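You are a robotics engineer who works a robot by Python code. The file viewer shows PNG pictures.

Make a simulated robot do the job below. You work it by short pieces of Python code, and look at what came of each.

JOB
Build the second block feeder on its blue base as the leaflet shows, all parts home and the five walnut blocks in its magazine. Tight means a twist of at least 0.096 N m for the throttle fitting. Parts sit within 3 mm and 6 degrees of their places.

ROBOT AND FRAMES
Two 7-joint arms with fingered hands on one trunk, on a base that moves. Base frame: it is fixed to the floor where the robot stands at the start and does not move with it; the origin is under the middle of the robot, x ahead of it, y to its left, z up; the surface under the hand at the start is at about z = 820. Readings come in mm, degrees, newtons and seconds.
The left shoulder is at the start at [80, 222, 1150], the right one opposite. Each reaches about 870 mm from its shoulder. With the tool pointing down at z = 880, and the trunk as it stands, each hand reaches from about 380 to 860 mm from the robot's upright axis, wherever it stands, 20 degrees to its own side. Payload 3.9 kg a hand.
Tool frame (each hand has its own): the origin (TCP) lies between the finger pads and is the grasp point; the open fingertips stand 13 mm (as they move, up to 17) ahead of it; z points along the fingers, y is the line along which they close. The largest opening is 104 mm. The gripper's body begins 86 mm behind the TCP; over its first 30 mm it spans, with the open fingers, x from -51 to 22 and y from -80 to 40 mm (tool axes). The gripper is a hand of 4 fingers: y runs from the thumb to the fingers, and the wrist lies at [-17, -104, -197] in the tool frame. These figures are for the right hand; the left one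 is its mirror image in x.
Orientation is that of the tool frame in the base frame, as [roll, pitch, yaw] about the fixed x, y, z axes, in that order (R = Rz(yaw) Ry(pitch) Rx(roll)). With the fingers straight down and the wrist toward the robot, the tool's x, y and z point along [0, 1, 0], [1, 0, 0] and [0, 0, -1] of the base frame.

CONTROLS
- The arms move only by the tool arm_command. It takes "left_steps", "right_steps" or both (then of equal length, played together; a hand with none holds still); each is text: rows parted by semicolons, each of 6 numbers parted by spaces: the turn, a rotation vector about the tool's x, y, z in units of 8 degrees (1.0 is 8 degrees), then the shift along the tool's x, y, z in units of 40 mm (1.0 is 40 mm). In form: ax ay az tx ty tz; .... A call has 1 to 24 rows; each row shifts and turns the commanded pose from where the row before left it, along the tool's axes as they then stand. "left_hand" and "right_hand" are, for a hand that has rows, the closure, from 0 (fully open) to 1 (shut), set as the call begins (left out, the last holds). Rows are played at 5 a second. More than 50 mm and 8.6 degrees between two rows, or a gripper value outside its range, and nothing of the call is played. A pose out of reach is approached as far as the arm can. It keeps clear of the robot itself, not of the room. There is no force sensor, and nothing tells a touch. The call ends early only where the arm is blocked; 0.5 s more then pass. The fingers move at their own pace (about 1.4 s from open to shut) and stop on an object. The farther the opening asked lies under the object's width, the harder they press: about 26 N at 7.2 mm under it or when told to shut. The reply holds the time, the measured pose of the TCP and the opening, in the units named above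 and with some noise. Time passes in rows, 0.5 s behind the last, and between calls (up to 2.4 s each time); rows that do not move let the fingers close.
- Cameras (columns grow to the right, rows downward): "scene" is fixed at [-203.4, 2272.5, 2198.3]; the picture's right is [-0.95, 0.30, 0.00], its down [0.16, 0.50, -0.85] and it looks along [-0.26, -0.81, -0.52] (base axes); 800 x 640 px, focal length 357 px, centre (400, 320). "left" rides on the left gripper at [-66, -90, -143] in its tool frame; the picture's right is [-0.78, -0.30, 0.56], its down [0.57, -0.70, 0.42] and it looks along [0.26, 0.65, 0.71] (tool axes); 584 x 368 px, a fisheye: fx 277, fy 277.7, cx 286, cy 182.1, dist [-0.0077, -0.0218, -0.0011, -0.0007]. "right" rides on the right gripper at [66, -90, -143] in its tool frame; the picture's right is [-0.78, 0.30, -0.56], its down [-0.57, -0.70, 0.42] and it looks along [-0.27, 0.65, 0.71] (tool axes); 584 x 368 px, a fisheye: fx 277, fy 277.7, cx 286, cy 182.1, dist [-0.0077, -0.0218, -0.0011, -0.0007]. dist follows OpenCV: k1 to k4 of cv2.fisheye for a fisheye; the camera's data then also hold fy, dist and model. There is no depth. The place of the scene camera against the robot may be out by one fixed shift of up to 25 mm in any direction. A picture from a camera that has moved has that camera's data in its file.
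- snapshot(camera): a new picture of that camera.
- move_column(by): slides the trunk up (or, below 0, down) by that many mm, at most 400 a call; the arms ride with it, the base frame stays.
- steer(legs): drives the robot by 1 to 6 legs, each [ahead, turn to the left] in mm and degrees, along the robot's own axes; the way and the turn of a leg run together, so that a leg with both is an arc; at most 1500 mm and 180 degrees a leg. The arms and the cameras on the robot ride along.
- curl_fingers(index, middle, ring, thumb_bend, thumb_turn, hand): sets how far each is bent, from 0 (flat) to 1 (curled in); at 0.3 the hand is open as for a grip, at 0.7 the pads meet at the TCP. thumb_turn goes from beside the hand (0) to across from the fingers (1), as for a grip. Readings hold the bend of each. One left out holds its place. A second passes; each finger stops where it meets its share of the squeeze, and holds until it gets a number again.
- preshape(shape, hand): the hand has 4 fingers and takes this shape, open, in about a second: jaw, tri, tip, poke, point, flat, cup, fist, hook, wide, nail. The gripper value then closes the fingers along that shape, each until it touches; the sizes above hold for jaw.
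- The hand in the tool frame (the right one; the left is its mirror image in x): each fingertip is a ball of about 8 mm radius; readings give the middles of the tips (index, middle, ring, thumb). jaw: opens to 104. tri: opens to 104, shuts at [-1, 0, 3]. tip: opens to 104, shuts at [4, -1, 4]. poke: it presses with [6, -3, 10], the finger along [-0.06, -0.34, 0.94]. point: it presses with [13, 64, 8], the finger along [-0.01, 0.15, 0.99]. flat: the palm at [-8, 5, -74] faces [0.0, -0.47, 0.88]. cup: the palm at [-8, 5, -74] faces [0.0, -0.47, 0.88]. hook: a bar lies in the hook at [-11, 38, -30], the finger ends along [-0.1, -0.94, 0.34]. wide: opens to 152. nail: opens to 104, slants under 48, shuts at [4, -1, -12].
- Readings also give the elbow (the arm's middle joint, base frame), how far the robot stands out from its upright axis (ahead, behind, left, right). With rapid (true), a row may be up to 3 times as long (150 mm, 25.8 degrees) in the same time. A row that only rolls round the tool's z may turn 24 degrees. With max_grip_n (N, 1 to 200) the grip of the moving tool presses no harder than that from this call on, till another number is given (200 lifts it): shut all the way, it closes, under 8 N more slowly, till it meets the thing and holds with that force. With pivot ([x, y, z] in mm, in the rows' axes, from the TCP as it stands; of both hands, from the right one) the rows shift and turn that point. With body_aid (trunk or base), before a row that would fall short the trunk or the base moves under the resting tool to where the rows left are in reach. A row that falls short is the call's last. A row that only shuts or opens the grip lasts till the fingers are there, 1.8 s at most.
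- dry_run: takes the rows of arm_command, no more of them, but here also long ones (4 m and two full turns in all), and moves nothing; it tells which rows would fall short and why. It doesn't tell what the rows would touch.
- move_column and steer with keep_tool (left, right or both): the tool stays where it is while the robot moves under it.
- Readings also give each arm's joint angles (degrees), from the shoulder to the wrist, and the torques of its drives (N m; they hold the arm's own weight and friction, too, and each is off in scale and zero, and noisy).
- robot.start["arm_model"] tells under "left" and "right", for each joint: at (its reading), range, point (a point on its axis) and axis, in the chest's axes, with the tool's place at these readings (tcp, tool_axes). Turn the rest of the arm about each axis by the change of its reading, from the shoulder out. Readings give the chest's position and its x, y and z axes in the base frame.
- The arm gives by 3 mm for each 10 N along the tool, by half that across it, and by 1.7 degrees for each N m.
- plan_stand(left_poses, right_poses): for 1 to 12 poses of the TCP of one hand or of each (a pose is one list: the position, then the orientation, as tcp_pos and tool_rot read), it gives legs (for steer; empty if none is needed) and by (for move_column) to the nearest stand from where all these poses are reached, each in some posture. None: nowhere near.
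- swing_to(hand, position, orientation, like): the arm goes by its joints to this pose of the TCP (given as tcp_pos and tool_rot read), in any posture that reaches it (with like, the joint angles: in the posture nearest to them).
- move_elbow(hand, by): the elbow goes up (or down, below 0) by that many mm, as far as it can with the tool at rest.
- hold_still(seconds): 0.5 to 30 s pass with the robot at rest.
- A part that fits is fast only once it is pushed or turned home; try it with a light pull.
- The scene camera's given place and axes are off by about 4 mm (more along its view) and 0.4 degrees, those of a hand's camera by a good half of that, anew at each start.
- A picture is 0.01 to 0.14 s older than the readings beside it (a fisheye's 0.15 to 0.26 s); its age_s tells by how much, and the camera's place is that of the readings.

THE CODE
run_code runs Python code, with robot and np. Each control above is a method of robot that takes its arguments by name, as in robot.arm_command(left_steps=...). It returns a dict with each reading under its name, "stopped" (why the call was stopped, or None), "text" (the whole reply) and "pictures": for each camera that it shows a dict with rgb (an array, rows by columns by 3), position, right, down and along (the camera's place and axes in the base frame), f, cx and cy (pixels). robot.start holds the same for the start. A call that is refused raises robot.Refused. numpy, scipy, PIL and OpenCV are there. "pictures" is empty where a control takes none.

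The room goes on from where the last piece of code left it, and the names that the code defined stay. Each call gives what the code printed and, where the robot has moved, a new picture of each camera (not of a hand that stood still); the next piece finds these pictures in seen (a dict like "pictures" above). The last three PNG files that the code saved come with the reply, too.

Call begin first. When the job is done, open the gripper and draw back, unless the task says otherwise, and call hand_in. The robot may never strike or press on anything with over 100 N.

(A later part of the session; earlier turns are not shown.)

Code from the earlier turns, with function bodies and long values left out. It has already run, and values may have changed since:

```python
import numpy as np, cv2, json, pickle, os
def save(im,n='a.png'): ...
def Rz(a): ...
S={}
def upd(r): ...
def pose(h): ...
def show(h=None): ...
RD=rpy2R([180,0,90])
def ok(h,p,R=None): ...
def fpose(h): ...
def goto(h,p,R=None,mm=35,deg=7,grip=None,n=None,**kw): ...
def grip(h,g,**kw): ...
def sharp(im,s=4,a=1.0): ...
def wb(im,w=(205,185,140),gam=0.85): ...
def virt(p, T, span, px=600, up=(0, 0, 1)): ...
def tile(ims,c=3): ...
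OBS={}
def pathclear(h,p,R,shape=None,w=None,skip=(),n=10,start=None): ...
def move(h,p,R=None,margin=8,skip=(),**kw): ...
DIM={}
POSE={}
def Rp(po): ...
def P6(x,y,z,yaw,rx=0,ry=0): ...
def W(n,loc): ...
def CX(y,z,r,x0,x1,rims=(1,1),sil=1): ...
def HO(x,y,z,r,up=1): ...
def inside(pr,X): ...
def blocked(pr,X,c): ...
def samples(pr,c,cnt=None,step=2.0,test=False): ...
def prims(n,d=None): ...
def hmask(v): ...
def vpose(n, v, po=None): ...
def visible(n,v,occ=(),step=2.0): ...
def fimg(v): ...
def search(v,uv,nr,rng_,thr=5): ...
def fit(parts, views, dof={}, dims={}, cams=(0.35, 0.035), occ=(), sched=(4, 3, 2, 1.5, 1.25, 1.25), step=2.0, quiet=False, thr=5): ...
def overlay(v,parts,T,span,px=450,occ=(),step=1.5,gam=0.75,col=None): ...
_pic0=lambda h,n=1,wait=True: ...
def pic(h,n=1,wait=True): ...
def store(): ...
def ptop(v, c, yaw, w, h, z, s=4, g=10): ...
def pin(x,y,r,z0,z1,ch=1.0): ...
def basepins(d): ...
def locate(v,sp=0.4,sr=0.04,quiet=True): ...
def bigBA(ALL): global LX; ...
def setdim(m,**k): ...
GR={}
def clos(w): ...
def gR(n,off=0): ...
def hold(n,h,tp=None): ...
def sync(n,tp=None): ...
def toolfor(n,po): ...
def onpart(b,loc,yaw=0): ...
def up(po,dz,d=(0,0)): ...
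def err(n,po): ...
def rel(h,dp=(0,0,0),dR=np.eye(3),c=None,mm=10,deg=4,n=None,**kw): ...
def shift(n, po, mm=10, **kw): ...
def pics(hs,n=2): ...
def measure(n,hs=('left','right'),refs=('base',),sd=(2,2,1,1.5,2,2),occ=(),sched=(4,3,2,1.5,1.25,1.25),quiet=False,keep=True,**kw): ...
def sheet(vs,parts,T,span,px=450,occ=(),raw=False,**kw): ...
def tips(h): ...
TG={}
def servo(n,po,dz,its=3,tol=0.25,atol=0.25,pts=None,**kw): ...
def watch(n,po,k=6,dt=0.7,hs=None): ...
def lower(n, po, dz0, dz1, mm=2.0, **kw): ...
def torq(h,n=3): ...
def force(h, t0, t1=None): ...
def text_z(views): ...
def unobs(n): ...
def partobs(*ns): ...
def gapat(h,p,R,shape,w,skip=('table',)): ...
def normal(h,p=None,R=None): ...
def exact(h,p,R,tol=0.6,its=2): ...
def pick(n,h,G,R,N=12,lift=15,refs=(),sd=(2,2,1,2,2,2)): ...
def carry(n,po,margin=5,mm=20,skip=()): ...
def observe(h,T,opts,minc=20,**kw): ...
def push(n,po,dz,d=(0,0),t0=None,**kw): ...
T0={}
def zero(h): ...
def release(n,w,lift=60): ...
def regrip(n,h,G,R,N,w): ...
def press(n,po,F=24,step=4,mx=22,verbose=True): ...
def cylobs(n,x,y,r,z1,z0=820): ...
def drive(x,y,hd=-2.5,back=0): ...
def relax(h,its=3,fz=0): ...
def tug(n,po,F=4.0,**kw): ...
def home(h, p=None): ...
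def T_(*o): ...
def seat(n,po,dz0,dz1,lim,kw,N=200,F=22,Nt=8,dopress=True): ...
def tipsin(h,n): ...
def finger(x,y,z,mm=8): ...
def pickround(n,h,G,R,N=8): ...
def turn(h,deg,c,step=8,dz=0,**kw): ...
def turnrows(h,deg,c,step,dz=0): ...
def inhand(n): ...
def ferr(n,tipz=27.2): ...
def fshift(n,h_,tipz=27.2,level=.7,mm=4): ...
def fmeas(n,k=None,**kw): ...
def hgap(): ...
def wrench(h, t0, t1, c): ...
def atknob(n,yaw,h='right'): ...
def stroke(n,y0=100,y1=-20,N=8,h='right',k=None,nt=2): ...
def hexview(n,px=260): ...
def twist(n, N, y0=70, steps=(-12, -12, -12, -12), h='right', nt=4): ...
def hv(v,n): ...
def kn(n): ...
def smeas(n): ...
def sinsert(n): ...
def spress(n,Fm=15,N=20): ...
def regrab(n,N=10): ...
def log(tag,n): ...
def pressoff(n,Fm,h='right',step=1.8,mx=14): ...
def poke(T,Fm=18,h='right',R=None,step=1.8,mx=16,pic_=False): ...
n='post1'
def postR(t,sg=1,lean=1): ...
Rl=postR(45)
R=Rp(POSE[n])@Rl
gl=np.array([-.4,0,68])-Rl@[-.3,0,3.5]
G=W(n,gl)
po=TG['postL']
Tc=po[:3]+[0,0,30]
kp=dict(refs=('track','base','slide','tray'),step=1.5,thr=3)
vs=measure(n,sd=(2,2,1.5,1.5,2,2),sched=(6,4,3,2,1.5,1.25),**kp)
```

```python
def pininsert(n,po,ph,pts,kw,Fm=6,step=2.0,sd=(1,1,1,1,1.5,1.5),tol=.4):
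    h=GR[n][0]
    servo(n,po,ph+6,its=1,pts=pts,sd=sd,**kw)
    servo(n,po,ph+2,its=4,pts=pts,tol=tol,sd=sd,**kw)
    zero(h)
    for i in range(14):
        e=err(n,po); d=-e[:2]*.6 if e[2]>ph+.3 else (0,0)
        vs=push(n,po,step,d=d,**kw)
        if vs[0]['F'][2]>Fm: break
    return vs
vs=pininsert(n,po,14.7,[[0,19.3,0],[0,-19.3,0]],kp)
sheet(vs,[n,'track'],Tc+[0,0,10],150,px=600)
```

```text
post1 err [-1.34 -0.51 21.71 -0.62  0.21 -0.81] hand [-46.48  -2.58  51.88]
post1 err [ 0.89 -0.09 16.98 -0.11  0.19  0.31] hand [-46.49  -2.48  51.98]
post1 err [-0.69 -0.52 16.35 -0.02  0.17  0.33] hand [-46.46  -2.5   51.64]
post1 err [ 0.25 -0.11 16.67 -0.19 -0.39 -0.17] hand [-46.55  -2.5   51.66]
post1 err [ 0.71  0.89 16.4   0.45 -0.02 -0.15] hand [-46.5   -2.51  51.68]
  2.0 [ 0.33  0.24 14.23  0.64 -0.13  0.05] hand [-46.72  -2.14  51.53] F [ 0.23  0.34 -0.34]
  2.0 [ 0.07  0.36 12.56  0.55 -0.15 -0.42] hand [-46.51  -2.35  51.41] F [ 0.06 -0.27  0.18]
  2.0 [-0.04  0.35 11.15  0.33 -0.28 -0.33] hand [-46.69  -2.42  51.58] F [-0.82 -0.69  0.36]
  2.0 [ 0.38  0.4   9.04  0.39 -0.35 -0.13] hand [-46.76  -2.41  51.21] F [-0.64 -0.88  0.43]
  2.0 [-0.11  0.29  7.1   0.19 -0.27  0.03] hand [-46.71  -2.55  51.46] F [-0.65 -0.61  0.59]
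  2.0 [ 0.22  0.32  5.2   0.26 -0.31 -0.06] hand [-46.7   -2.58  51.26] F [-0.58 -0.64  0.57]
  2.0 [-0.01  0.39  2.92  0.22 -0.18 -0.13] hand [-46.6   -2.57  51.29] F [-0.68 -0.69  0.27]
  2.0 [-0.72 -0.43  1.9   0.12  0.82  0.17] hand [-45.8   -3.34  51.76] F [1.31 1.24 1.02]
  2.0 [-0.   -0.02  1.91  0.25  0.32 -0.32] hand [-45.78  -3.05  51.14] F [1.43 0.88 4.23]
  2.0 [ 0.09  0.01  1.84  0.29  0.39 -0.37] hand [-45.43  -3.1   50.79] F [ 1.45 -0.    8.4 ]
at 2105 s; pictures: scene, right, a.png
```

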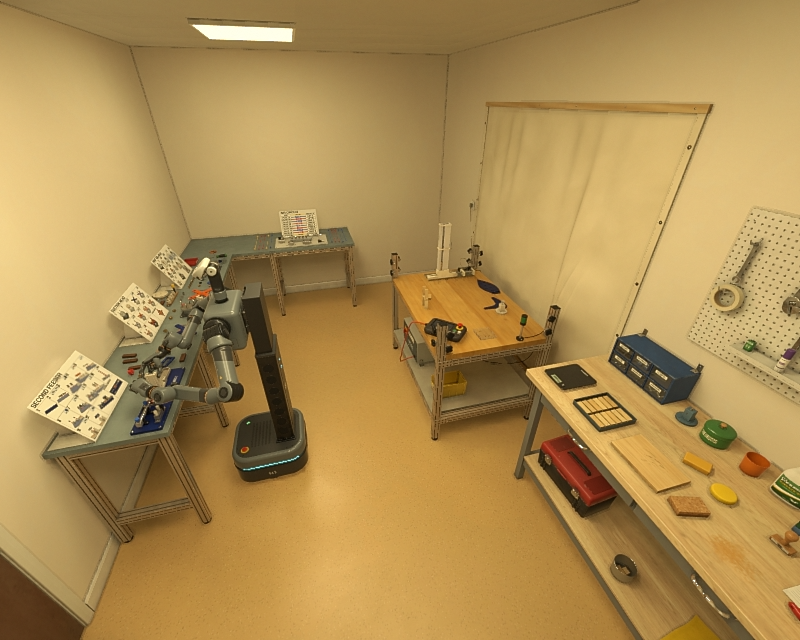

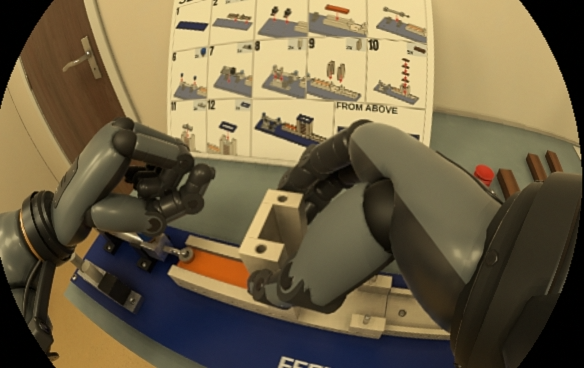

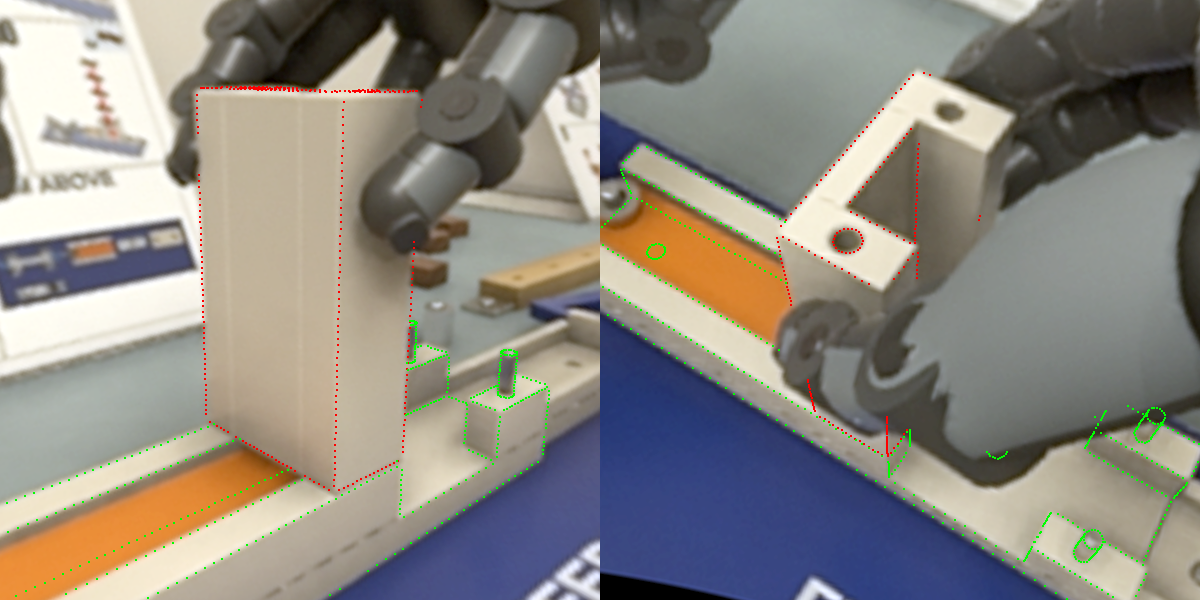

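```python
grip('right',1.0,max_grip_n=200); upd(robot.hold_still(seconds=.5))
for i in range(9):
    vs=push(n,po,2.0,**kp)
    if vs[0]['F'][2]>24: break
sheet(vs,[n,'track'],Tc+[0,0,10],150,px=600)
```

```text
2.0 [ 0.21  0.07  1.86  0.31  0.34 -0.35] hand [-45.68  -2.59  50.55] F [ 1.62  0.37 10.1 ]
  2.0 [ 0.31  0.14  1.82  0.39  0.3  -0.4 ] hand [-45.58  -2.56  50.2 ] F [ 2.15  0.4  13.28]
  2.0 [ 0.17  0.08  1.83  0.35  0.36 -0.38] hand [-45.47  -2.55  50.05] F [ 1.95 -0.05 16.83]
  2.0 [-0.   -0.12  1.82  0.27  0.27 -0.46] hand [-45.24  -2.99  49.79] F [ 1.28 -2.07 18.73]
  2.0 [ 0.07 -0.2   1.81  0.26  0.41 -0.71] hand [-44.8   -3.33  49.55] F [ 1.12 -0.55 21.46]
  2.0 [ 0.19 -0.07  1.82  0.33  0.33 -0.93] hand [-44.7   -3.26  49.27] F [ 1.03 -0.89 24.49]
at 2113 s; pictures: scene, right, a.png
```

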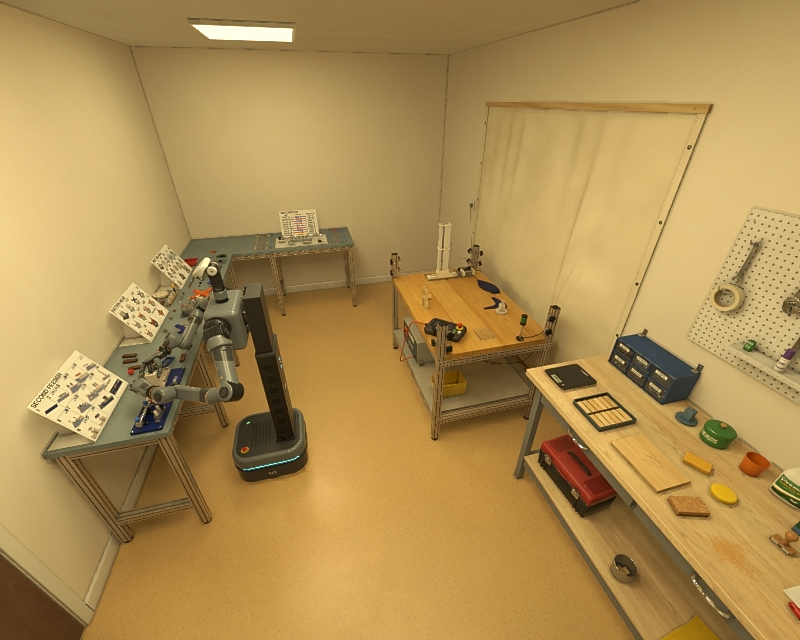

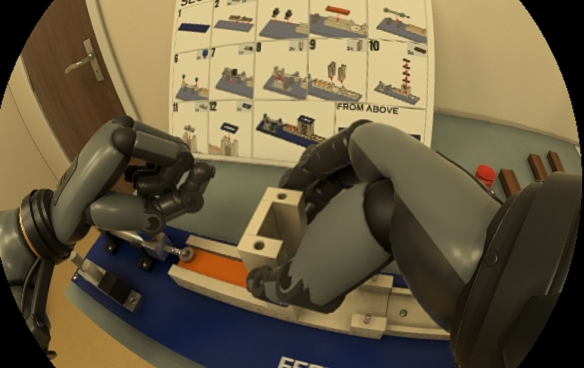

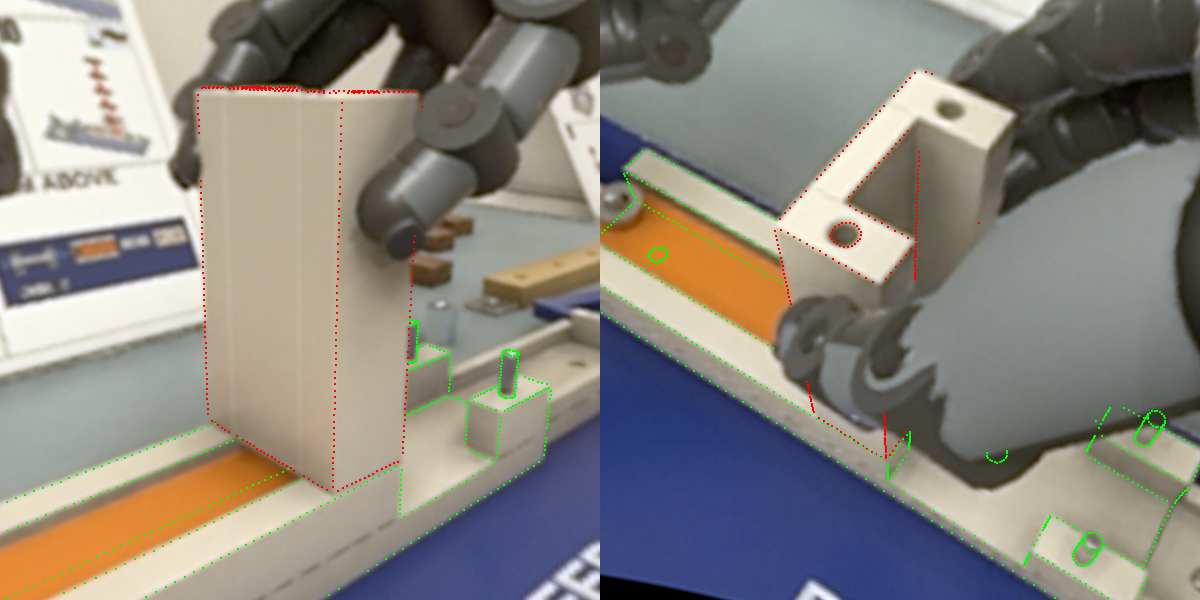

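```python
for i in range(12):
    rel('right',[0,0,1.8],mm=1.8); F=force('right',T0['right'])
    if F[2]<3: break
print(F); grip('right',1.0,max_grip_n=10)
vs=pics(['left','right'],6)
J=po[:3]+Rp(po)@[0,-10,0]
save(tile([wb(sharp(virt(vs[0],J,60,600)['rgb'],6,.8),gam=1.2),overlay(vs[0],[n,'track'],J,60,600,step=1,gam=1.2)],2))
```

```text
[2.05 1.44 2.99]
at 2118 s; pictures: scene, a.png
```

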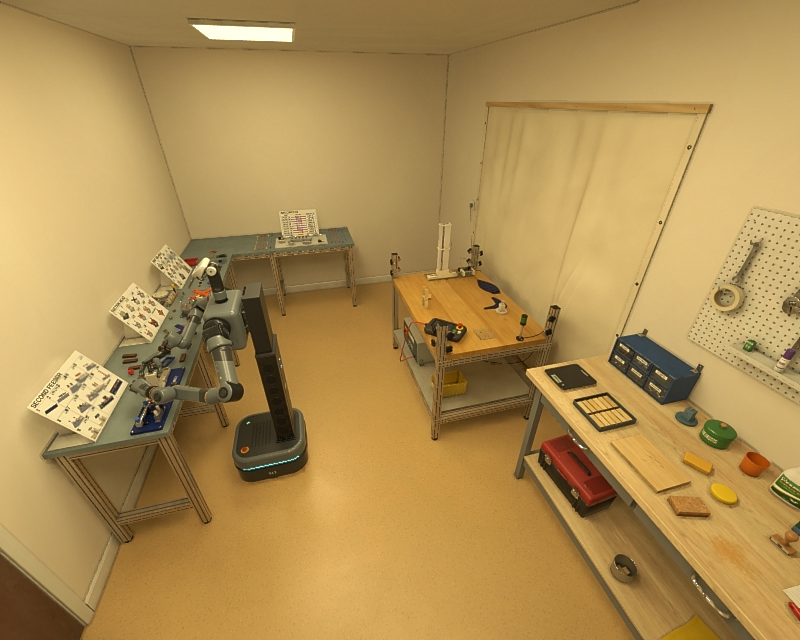

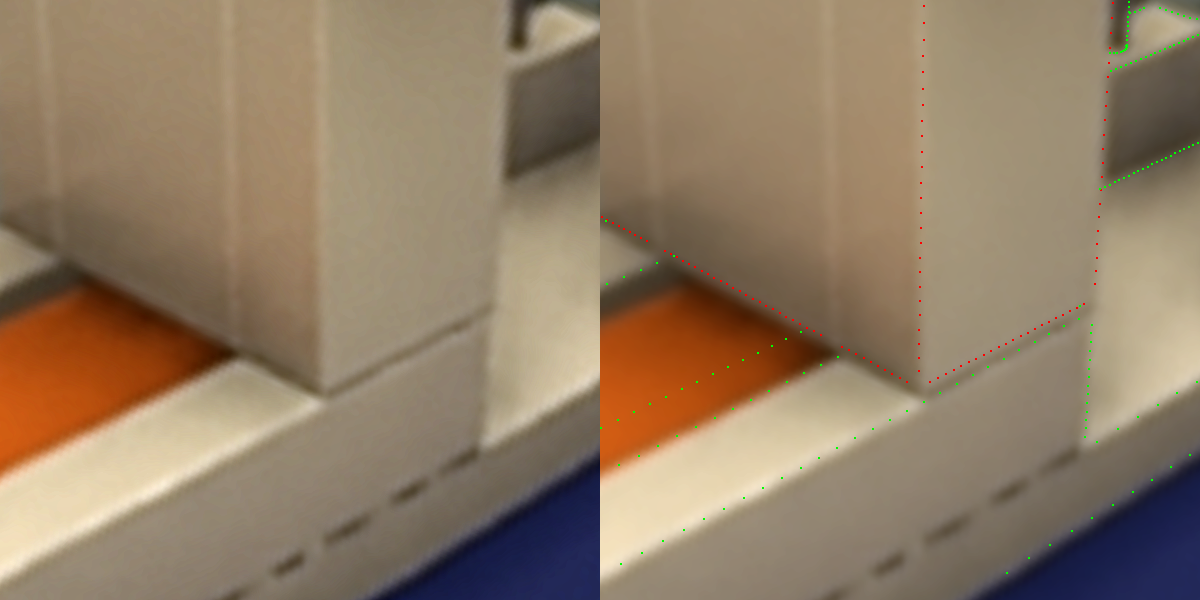

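```python
def lightpull(n,po,kw,Fp=4,step=.8,mx=10):
    h=GR[n][0]; d=0
    for i in range(mx):
        vs=push(n,po,-step,**kw); d+=step
        if i==0: z0=err(n,po)[2]
        if vs[0]['F'][2]<-Fp or err(n,po)[2]>z0+1.5: break
    return d,vs
d,vs=lightpull(n,po,kp)
```

```text
-0.8 [ 0.13 -0.35  2.03  0.24 -0.32 -1.11] hand [-45.67  -3.23  50.68] F [-0.27 -2.24  2.92]
 -0.8 [ 0.09 -0.39  2.15 -0.03 -0.43 -1.06] hand [-45.9   -3.35  50.89] F [ 0.19 -1.13  0.08]
 -0.8 [ 0.06 -0.49  2.67  0.2  -0.71 -1.01] hand [-46.17  -3.2   50.53] F [ 0.9  -0.85 -0.4 ]
 -0.8 [ 0.16 -0.38  4.25 -0.03 -0.99 -1.  ] hand [-46.43  -3.32  50.42] F [ 0.72 -0.16 -0.43]
at 2121 s; pictures: scene
```

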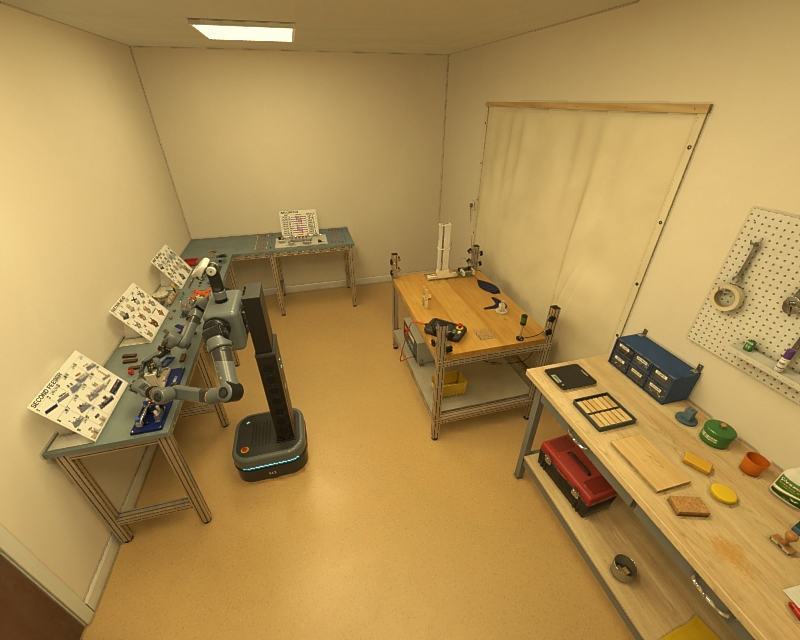

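```python
for i in range(5):
    vs=push(n,po,1.5,**kp)
    if vs[0]['F'][2]>2: break
grip('right',clos(70)); upd(robot.hold_still(seconds=.5)); del GR[n]
R=fpose('right')[1]; rel('right',-R[:,2]*60,mm=15)
vs=measure(n,sd=(1,1,1,1,1,1),**kp); print(err(n,po)); partobs(n)
move('right',W(n,[0,0,89])+[-10,-25,70],Rz(-2.5)@RD)
upd(robot.preshape(shape='poke',hand='right')); upd(robot.hold_still(seconds=2.5)); tips('right')
vs=pics(['left','right'],6); fit([n,'track','base','slide','tray'],vs,dof={n:(1,1,1,1,1,1)},step=1.2,thr=3,quiet=True); print(err(n,po),hgap())
save(tile([wb(sharp(virt(vs[0],J,60,600)['rgb'],6,.8),gam=1.2),overlay(vs[1],[n,'track'],W(n,[0,0,50]),150,600,step=1,gam=1.2)],2)); VB=vs
```

```text
1.5 [ 0.18 -0.52  3.39 -0.14 -0.27 -1.16] hand [-45.62  -3.55  50.82] F [ 1.04 -0.14  0.97]
  1.5 [ 0.18 -0.35  2.15 -0.13 -0.4  -1.12] hand [-45.41  -3.54  50.57] F [1.85 0.28 1.67]
  1.5 [ 0.18 -0.42  2.03  0.09 -0.31 -1.09] hand [-45.26  -3.4   50.46] F [ 1.51 -0.32  3.83]
post1 [639.32 484.2  863.66 -93.46   0.14   0.46] leaf [58, 135]
[ 0.01 -0.4   1.71  0.28  0.34 -1.12]
right w 0.2 [[6.7, -8.4, -1.4], [-10.8, -3.5, -44.9], [-29.7, -7.2, -53.4], [17.0, -2.5, -34.8]] [0.74, 0.93, 0.95, 1.0, 0.85]
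[ 0.3  -0.58  0.4  -0.23  0.18 -1.6 ] 90.2
at 2135 s; pictures: scene, right, a.png
```

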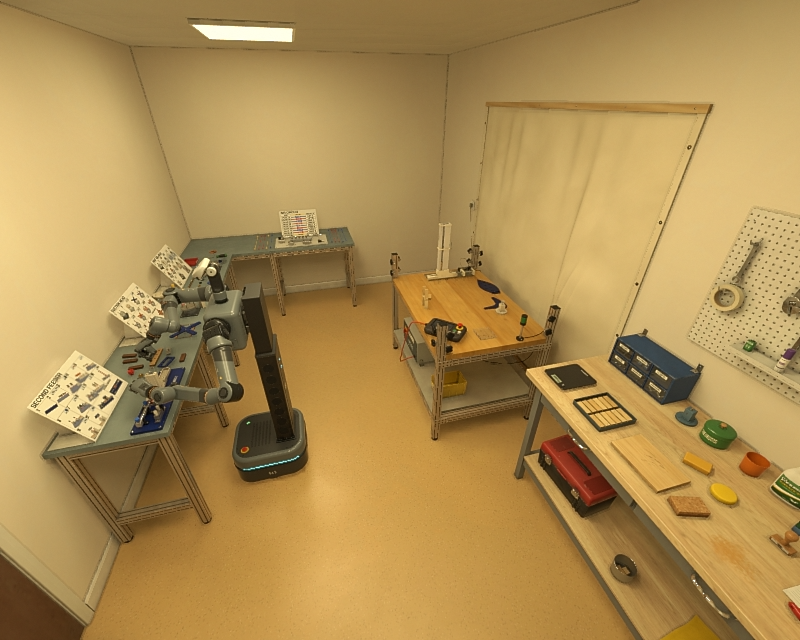

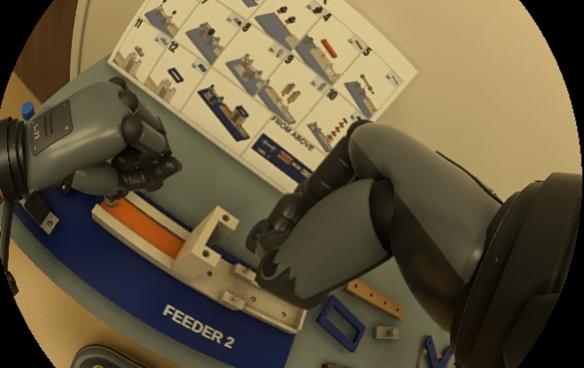

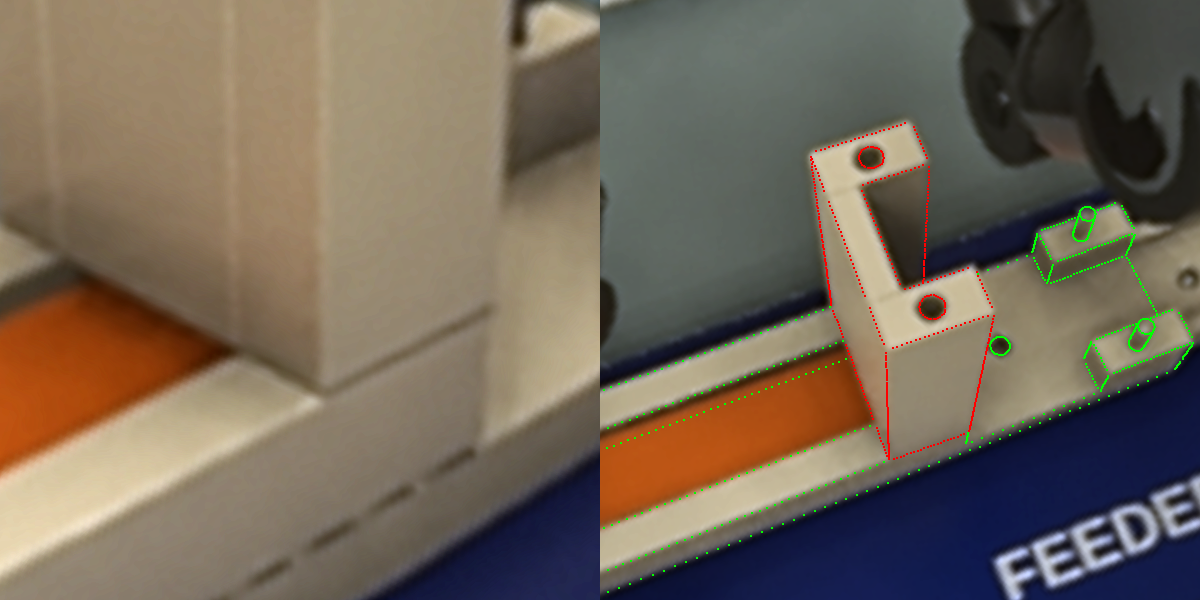

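```python
Rq=Rz(-2.5)@RD
rel('right',[0,0,2],mm=2); upd(robot.hold_still(seconds=2)); tips('right')
def poke(T,Fm=18,h='right',R=None,step=1.8,mx=20,pic_=False,verbose=False,lift=20):
    R=Rq if R is None else R; T=np.asarray(T,float)
    P=T+[0,0,8]-R@np.array(S[h+'_fingertips'][0])
    goto(h,P+[0,0,20],R,mm=15); P=T+[0,0,8]-R@np.array(S[h+'_fingertips'][0])
    goto(h,P+[0,0,4],R,mm=8); exact(h,P+[0,0,4],R); zero(h); d=0; out=[]
    for i in range(mx):
        rel(h,[0,0,-step],mm=step); d+=step; F=force(h,T0[h]); p,RR=fpose(h); tp=p+RR@np.array(S[h+'_fingertips'][0])-T
        out.append('%.0fN z%.1f'%(F[2],tp[2]-8))
        if F[2]>Fm or tp[2]<2 or np.linalg.norm(tp[:2])>6: break
    print('poke',round(d,1),F,tp,out if verbose else '')
    vs=pics(['left','right'],4) if pic_ else None
    rel(h,[0,0,d+lift],mm=5); return vs
Hp=DIM['post']['H']
va=poke(W(n,[0,-19.3,Hp+.8]),Fm=27,pic_=True,verbose=True); vb=poke(W(n,[0,19.3,Hp+.8]),Fm=27,pic_=True,verbose=True)
rel('right',[-10,-25,30],mm=15)
vs=pics(['left','right'],6); fit([n,'track','base','slide','tray'],vs,dof={n:(1,1,1,1,1,1)},step=1.2,thr=3,quiet=True); print(err(n,po),hgap())
save(tile([wb(sharp(virt(v,J,60,400)['rgb'],6,.8),gam=1.2) for v in(VB[0],va[0],vs[0])]+[wb(virt(v,W(n,[0,0,89]),90,400)['rgb'],gam=1) for v in(VB[0],va[0],vb[0])],3))
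```

```text
right w 0.2 [[6.7, -8.4, -1.4], [-10.8, -3.5, -44.9], [-29.7, -7.2, -53.4], [17.0, -2.5, -34.8]] [0.74, 0.93, 0.95, 1.0, 0.85]
poke 18.0 [ 3.19 -4.1  28.18] [ 0.59 -0.57  9.28] ['0N z1.6', '3N z0.5', '11N z0.8', '16N z0.7', '20N z1.1', '22N z1.0', '24N z1.8', '25N z-0.3', '27N z0.4', '28N z1.3']
poke 19.8 [ 3.05 -2.32 29.09] [1.15 0.43 9.01] ['-0N z2.4', '4N z1.0', '5N z0.6', '8N z0.4', '13N z0.1', '14N z0.5', '19N z1.3', '21N z-0.0', '23N z-0.5', '27N z-0.7', '29N z1.0']
[ 0.17 -0.21  0.36 -0.08  0.13 -0.63] 90.7
at 2165 s; pictures: scene, right, a.png
```

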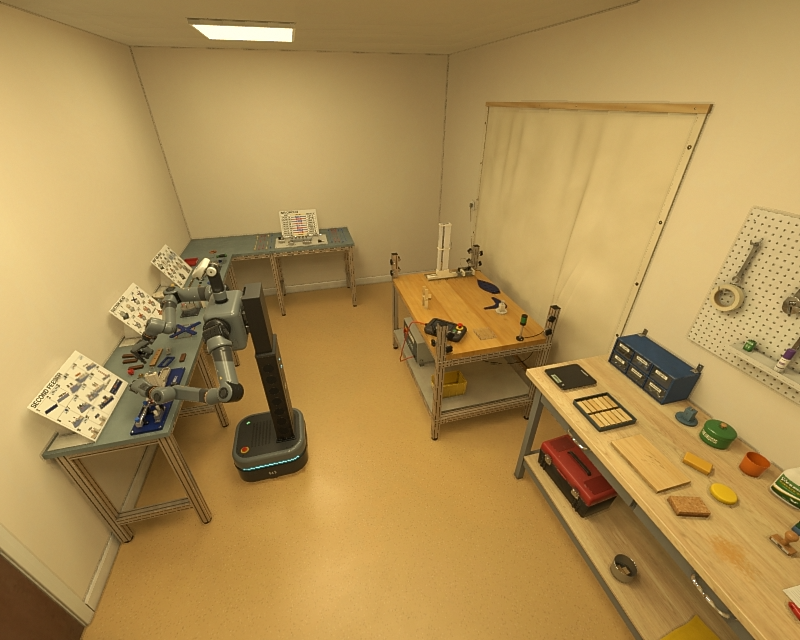

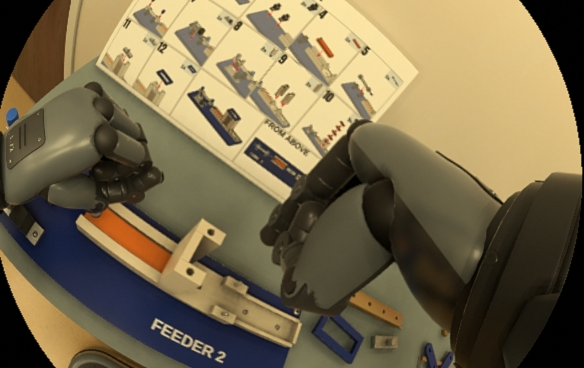

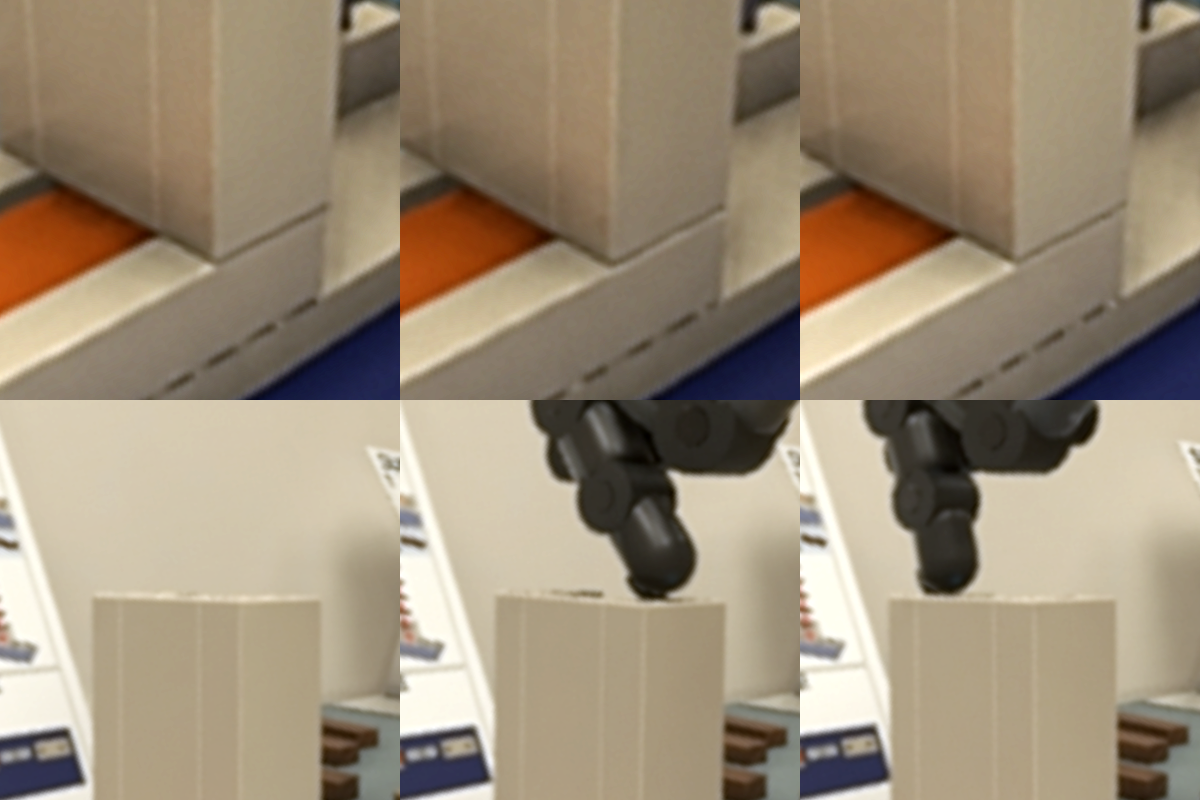

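```python
partobs(n)
Rl=postR(45); gl=np.array([-.4,0,69])-Rl@[-.3,-2.0,3.5]; R=Rp(POSE[n])@Rl; G=W(n,gl)
move('right',G-R[:,2]*90+[0,0,20],R)
upd(robot.preshape(shape='tri',hand='right')); grip('right',clos(68),max_grip_n=6); upd(robot.hold_still(seconds=1.5))
move('right',G-R[:,2]*15,R,margin=4,mm=15); exact('right',G-R[:,2]*15,R); goto('right',G,R,mm=5); exact('right',G,R); zero('right')
grip('right',1.0,max_grip_n=6); upd(robot.hold_still(seconds=1.5)); hold(n,'right'); tips('right'); print(force('right',T0['right']))
d,vs=lightpull(n,po,kp,Fp=4.5)
```

```text
right w 45.7 [[9.2, 30.6, 3.5], [-11.4, 29.9, 3.9], [-30.1, -5.6, -64.2], [-0.3, -32.8, 3.2]] [0.53, 0.53, 1.0, 0.52, 1.0]
[ 0.2   0.24 -0.26]
 -0.8 [ 0.76 -0.58  1.22 -0.57 -0.53  0.11] hand [-48.6   -2.41  50.68] F [-0.41 -0.3  -0.3 ]
 -0.8 [ 0.31 -0.47  3.79  0.01 -0.11 -0.18] hand [-47.57  -2.01  49.8 ] F [-0.28  0.32 -0.52]
at 2182 s; pictures: scene, right
```

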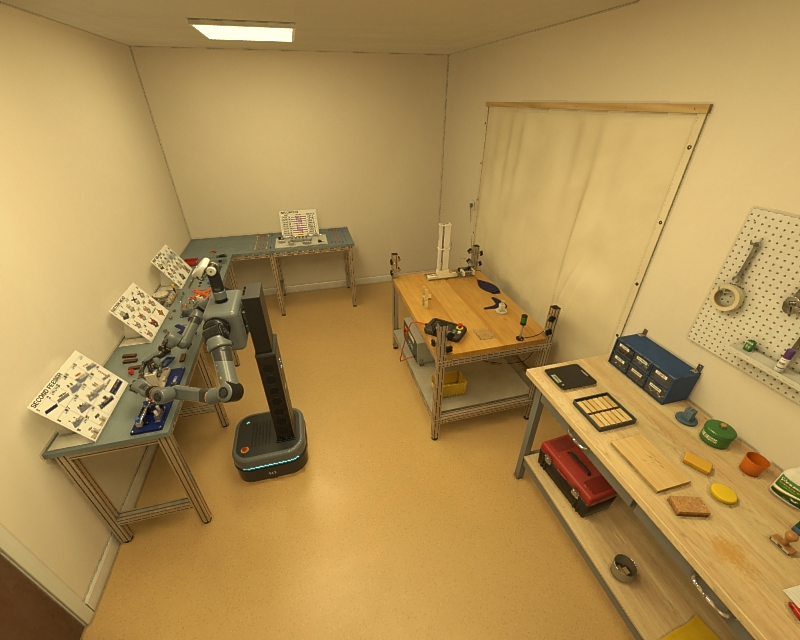

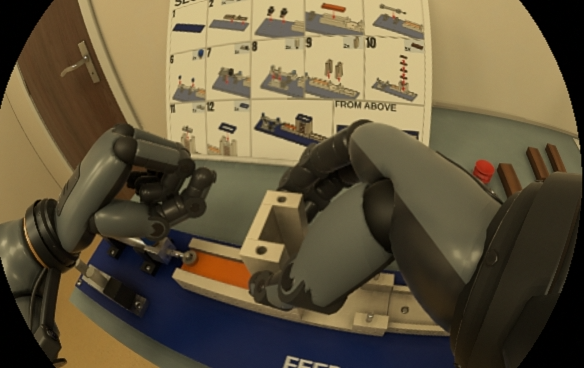

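```python
v0=pics(['left'],4)
vs=push(n,po,-1.0,**kp); vs=push(n,po,-1.0,**kp)
v1=pics(['left'],4)
save(tile([wb(sharp(virt(v,J,60,400)['rgb'],6,.8),gam=1.2) for v in(VB[0],v0[0],v1[0])],3))
```

```text
-1.0 [ 0.41 -0.38  5.23  0.07  0.32 -0.12] hand [-47.25  -1.97  50.25] F [-0.66 -0.13 -0.12]
 -1.0 [ 0.25 -0.31  5.7  -0.1   0.31 -0.03] hand [-47.31  -2.08  50.41] F [-0.25 -0.2  -0.61]
at 2185 s; pictures: scene, a.png
```

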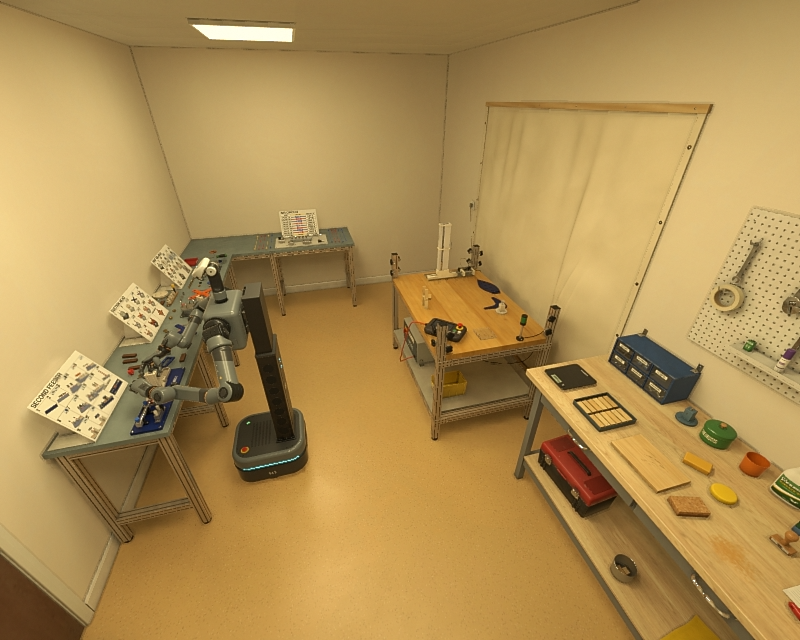

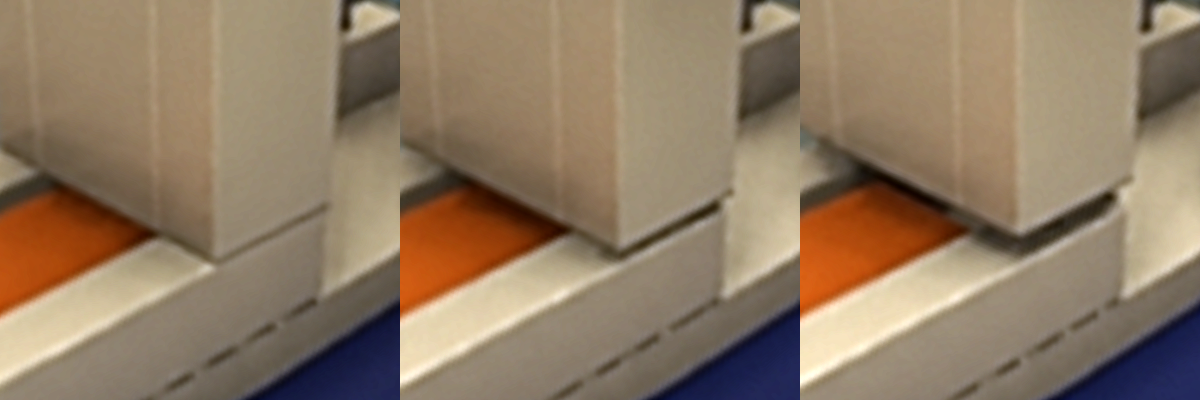

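```python
for i in range(6):
    vs=push(n,po,1.5,**kp)
    if vs[0]['F'][2]>2: break
grip('right',clos(68)); upd(robot.hold_still(seconds=.5)); del GR[n]
R=fpose('right')[1]; rel('right',-R[:,2]*60,mm=15); POSE[n]=up(po,.4); partobs(n)
move('right',W(n,[0,0,89])+[0,0,45],Rq)
upd(robot.preshape(shape='tip',hand='right')); grip('right',clos(22.6),max_grip_n=200); upd(robot.hold_still(seconds=2)); tips('right')
```

```text
1.5 [ 0.33 -0.04  4.42  0.03  0.26 -0.16] hand [-47.28  -1.99  50.2 ] F [-0.49 -0.53 -0.29]
  1.5 [-0.01 -0.64  2.39  0.04  0.08 -0.02] hand [-47.39  -1.98  50.09] F [-0.31 -0.73 -0.16]
  1.5 [ 0.19 -0.35  1.99  0.35 -0.06 -0.53] hand [-47.4   -1.73  49.85] F [0.31 0.25 1.47]
  1.5 [ 0.18 -0.39  1.9   0.34  0.16 -0.49] hand [-47.03  -1.79  49.74] F [0.47 0.31 3.66]
right w 20.1 [[8.3, 18.7, 4.0], [-10.3, -2.8, -45.7], [-29.8, -7.7, -54.3], [-0.7, -20.1, 3.2]] [0.62, 0.93, 0.95, 0.62, 1.0]
at 2199 s; pictures: scene, right
```

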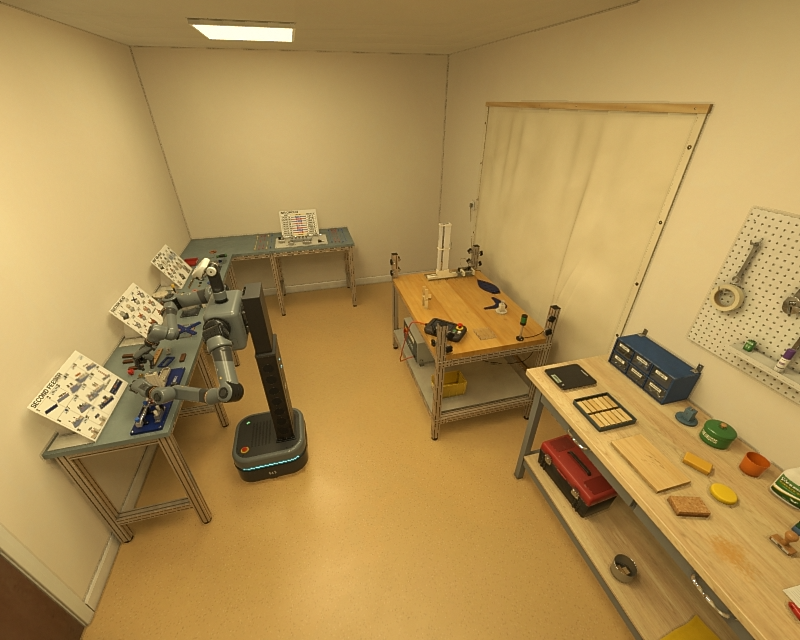

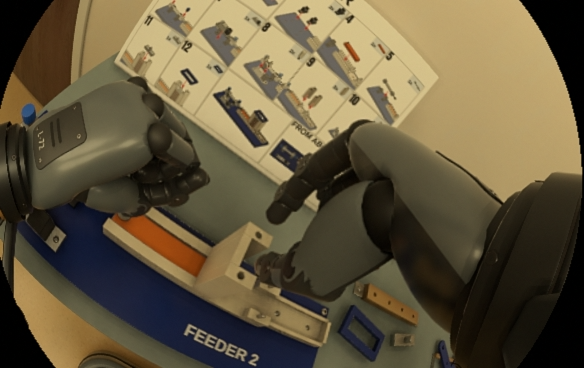

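```python
def press2(A,B,Fm=36,h='right',step=1.8,mx=22,lift=20):
    # thumb on A, index on B
    t=np.array(S[h+'_fingertips']); dl=t[0]-t[3]; w=RD@dl; d=np.asarray(B)-A
    R=Rz(np.degrees(np.arctan2(d[1],d[0])-np.arctan2(w[1],w[0])))@RD
    P=(np.asarray(A)+B)/2+[0,0,8]-R@(t[0]+t[3])/2
    goto(h,P+[0,0,20],R,mm=15); goto(h,P+[0,0,4],R,mm=8); exact(h,P+[0,0,4],R); zero(h); dd=0
    for i in range(mx):
        rel(h,[0,0,-step],mm=step); dd+=step; F=force(h,T0[h]); p,RR=fpose(h); t=np.array(S[h+'_fingertips'])
        a=p+RR@t[3]-A-[0,0,8]; b=p+RR@t[0]-B-[0,0,8]
        if i%3==2: print('%.1f'%dd,F,a.round(1),b.round(1))
        if F[2]>Fm or min(a[2],b[2])<-4 or max(np.linalg.norm(a[:2]),np.linalg.norm(b[:2]))>5.5: break
    print('end %.1f'%dd,F,a.round(1),b.round(1)); vs=pics(['left','right'],4)
    rel(h,[0,0,dd+lift],mm=4); return vs
va=press2(W(n,[0,-19.3,Hp+.8]),W(n,[0,19.3,Hp+.8]))
v1=pics(['left'],4)
save(tile([wb(sharp(virt(v,J,60,400)['rgb'],6,.8),gam=1.2) for v in(va[0],v1[0])]+[wb(virt(va[0],W(n,[0,0,89]),90,400)['rgb'],gam=1)],3))
```

```text
5.4 [ 0.09 -0.44  6.49] [0.3 0.4 2.3] [1.5 0.4 1.4]
10.8 [ 0.34  0.15 16.94] [-1.2  1.   2.2] [ 1.7 -0.8  1.2]
16.2 [ 1.69 -0.41 26.01] [-1.7  1.5  3.2] [1.2 0.2 2.5]
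21.6 [-2.03 -0.21 34.62] [-2.4  2.4  1.7] [-1.9  1.7  1.4]
end 23.4 [-2.29 -0.91 39.03] [-2.3  2.3  1.6] [-3.6  1.8  0.6]
at 2214 s; pictures: scene, right, a.png
```

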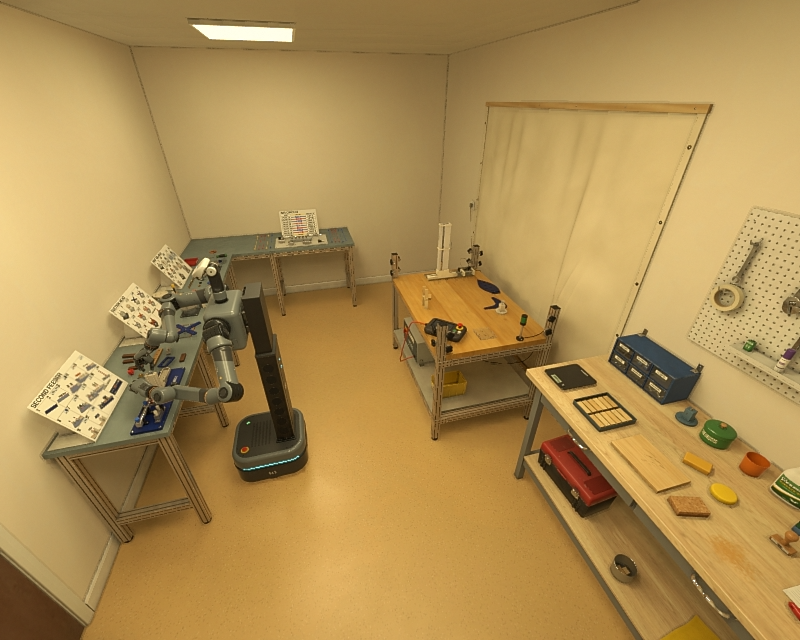

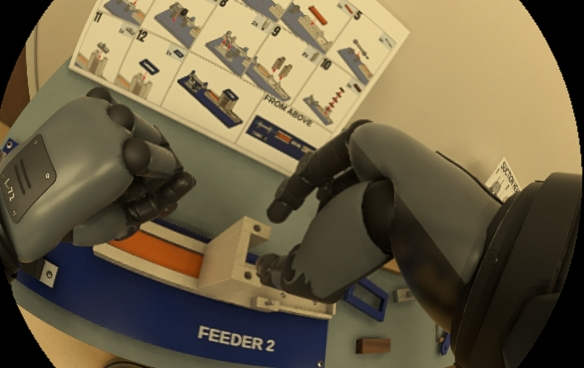

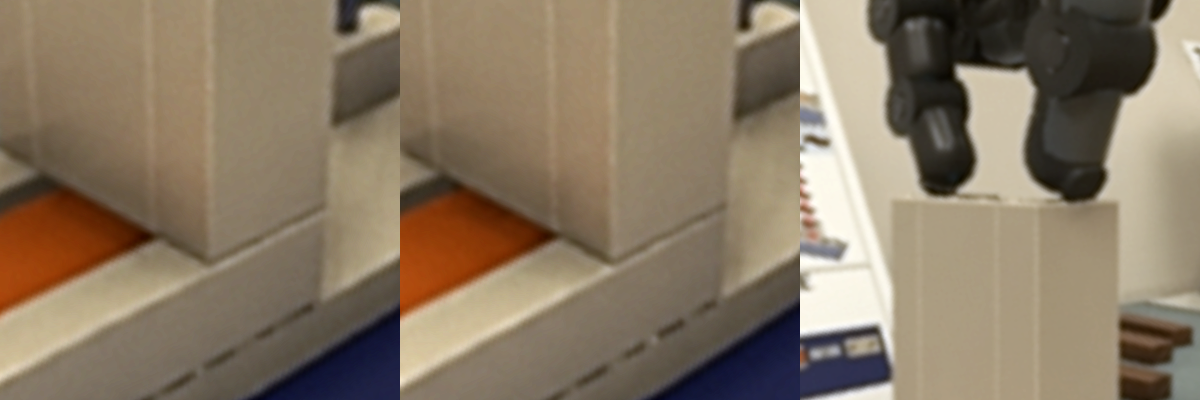

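```python
def pulltest(n,zc,w,J,h='right',N=6,Fp=4):
    grip(h,clos(w),max_grip_n=N); upd(robot.hold_still(seconds=1.2))
    R=Rp(POSE[n])@Rz(90-8)@RD if abs(POSE[n][3]+92)<30 else Rp(POSE[n])@Rz(-90-8)@RD
    G=W(n,[0,0,zc])-R@np.array([4.4,-1.2,3.5])
    move(h,G+[0,0,25],R,margin=2); move(h,G,R,margin=2,mm=6); exact(h,G,R); zero(h)
    grip(h,1.0,max_grip_n=N); upd(robot.hold_still(seconds=1.5)); v0=pics(['left'],3); d=0
    for i in range(5):
        rel(h,[0,0,.9],mm=1); d+=.9; upd(robot.hold_still(seconds=.5)); F=force(h,T0[h]); print('pull %.1f'%d,F)
        if F[2]<-Fp: break
    v1=pics(['left'],3); rel(h,[0,0,-d-1.5],mm=1.5); print(force(h,T0[h])); grip(h,clos(w)); upd(robot.hold_still(seconds=.5)); rel(h,[0,0,50],mm=12); v2=pics(['left'],3)
    save(tile([wb(sharp(virt(v,J,60,400)['rgb'],6,.8),gam=1.2) for v in(v0[0],v1[0],v2[0])],3))
pulltest(n,78,66,J)
```

```text
pull 0.9 [ 0.52 -0.08  1.22]
pull 1.8 [ 0.55 -0.24 -0.56]
pull 2.7 [-0.02 -0.38 -0.29]
pull 3.6 [-0.18 -0.46 -0.21]
pull 4.5 [ 0.06 -0.36 -0.55]
[ 0.76 -0.75  3.97]
at 2233 s; pictures: scene, right, a.png
```

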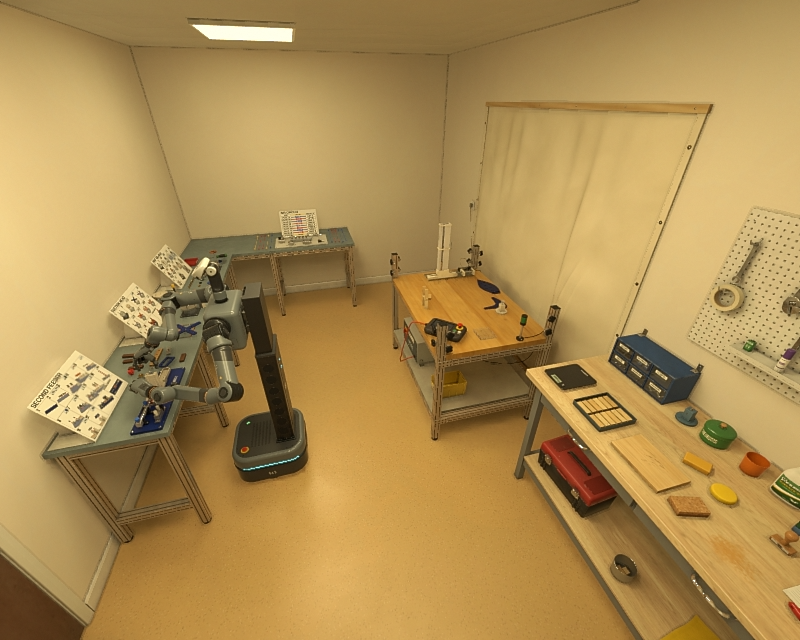

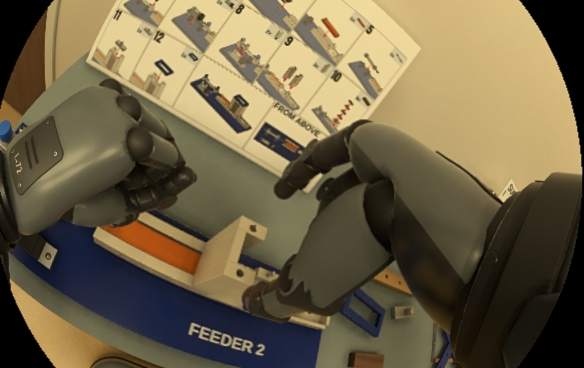

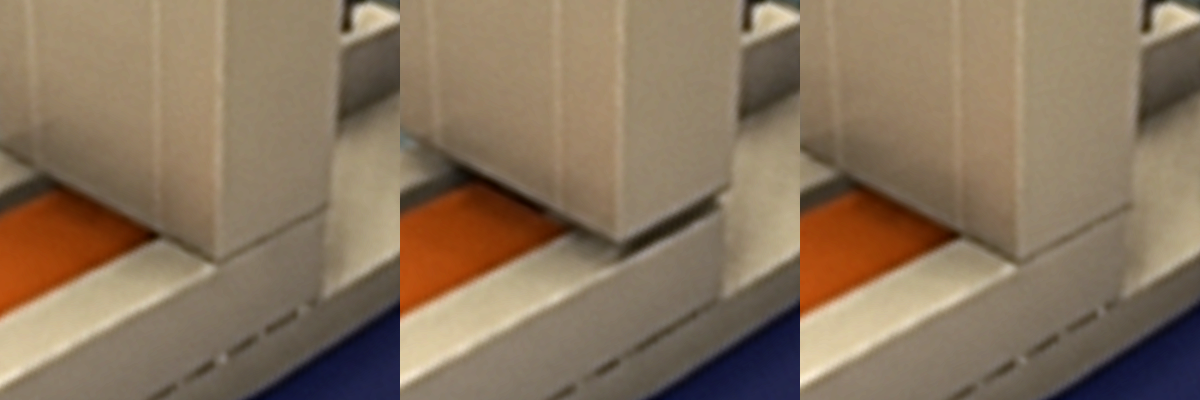

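```python
rel('right',[0,-30,40],mm=20); upd(robot.preshape(shape='fist',hand='right'))
vs=measure(n,sd=(1,1,1,1,1,1),**kp); print(err(n,po)); partobs(n); store()
move('left',pose('left')[0]+[-10,40,90])
home('right'); home('left'); show()
drive(130,-465,back=50); show()
for k in ('suct','post2','cross2','rack2','shaft','disc','cupa','cupb','cupc','bushes','cross','leaf2foot','leaf2back'): print(k,OBS[k][0],OBS[k][2])
```

```text
post1 [639.26 483.75 862.32 -93.03  -0.22   0.2 ] leaf [57, 166]
[ 0.47 -0.44  0.37 -0.09  0.08 -0.68]
left [717.4, 603.9, 1130.3] [-179.7, -0.1, 89.8] w 0.0 q [53.4, 86.3, -35.4, 131.7, 70.6, -80.6, 62.4] elb [389.7, 873.1, 1238.8]
right [699.0, 144.8, 1130.8] [-180.0, 0.0, 90.0] w 0.1 q [76.9, 95.7, -62.2, 132.8, 76.7, -67.8, 60.0] elb [323.4, -95.9, 1296.8]
base [167.9, 395.9, -2.2] chest [170.2, 396.4, 1202.4] t 2245.5
at [139.2, -470.1, -1.5]
left [684.3, -250.5, 1129.4] [-179.8, 0.1, 90.7] w 0.0 q [53.2, 86.4, -35.2, 131.8, 70.6, -80.5, 62.5] elb [351.1, 14.8, 1240.9]
right [673.1, -709.0, 1131.4] [-180.0, 0.2, 90.6] w 0.1 q [76.7, 95.6, -62.0, 132.8, 76.6, -67.9, 60.0] elb [303.5, -959.5, 1295.1]
base [139.2, -470.1, -1.5] chest [140.5, -465.6, 1201.8] t 2257.8
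suct [ 628. -410.  880.] [68. 68. 60.]
post2 [ 548. -492.  875.] [30. 30. 55.]
cross2 [ 590. -705.  838.] [95. 95. 20.]
rack2 [ 802. -700.  850.] [ 22. 145.  35.]
shaft [ 798. -800.  890.] [15. 15. 70.]
disc [ 915. -785.  840.] [60. 80. 22.]
cupa [ 943.66 -569.09  834.13] [15.44 15.44 14.13]
cupb [ 941.08 -629.43  834.06] [15.44 15.44 14.06]
cupc [ 686. -520.  838.] [16. 16. 18.]
bushes [ 735. -700.  830.] [12. 70. 10.]
cross [ 615. -145.  830.] [90. 90. 10.]
leaf2foot [ 895. -271.  822.] [ 97. 211.   3.]
leaf2back [ 965. -278.  950.] [ 20. 140. 130.]
at 2258 s; pictures: scene, right, left
```

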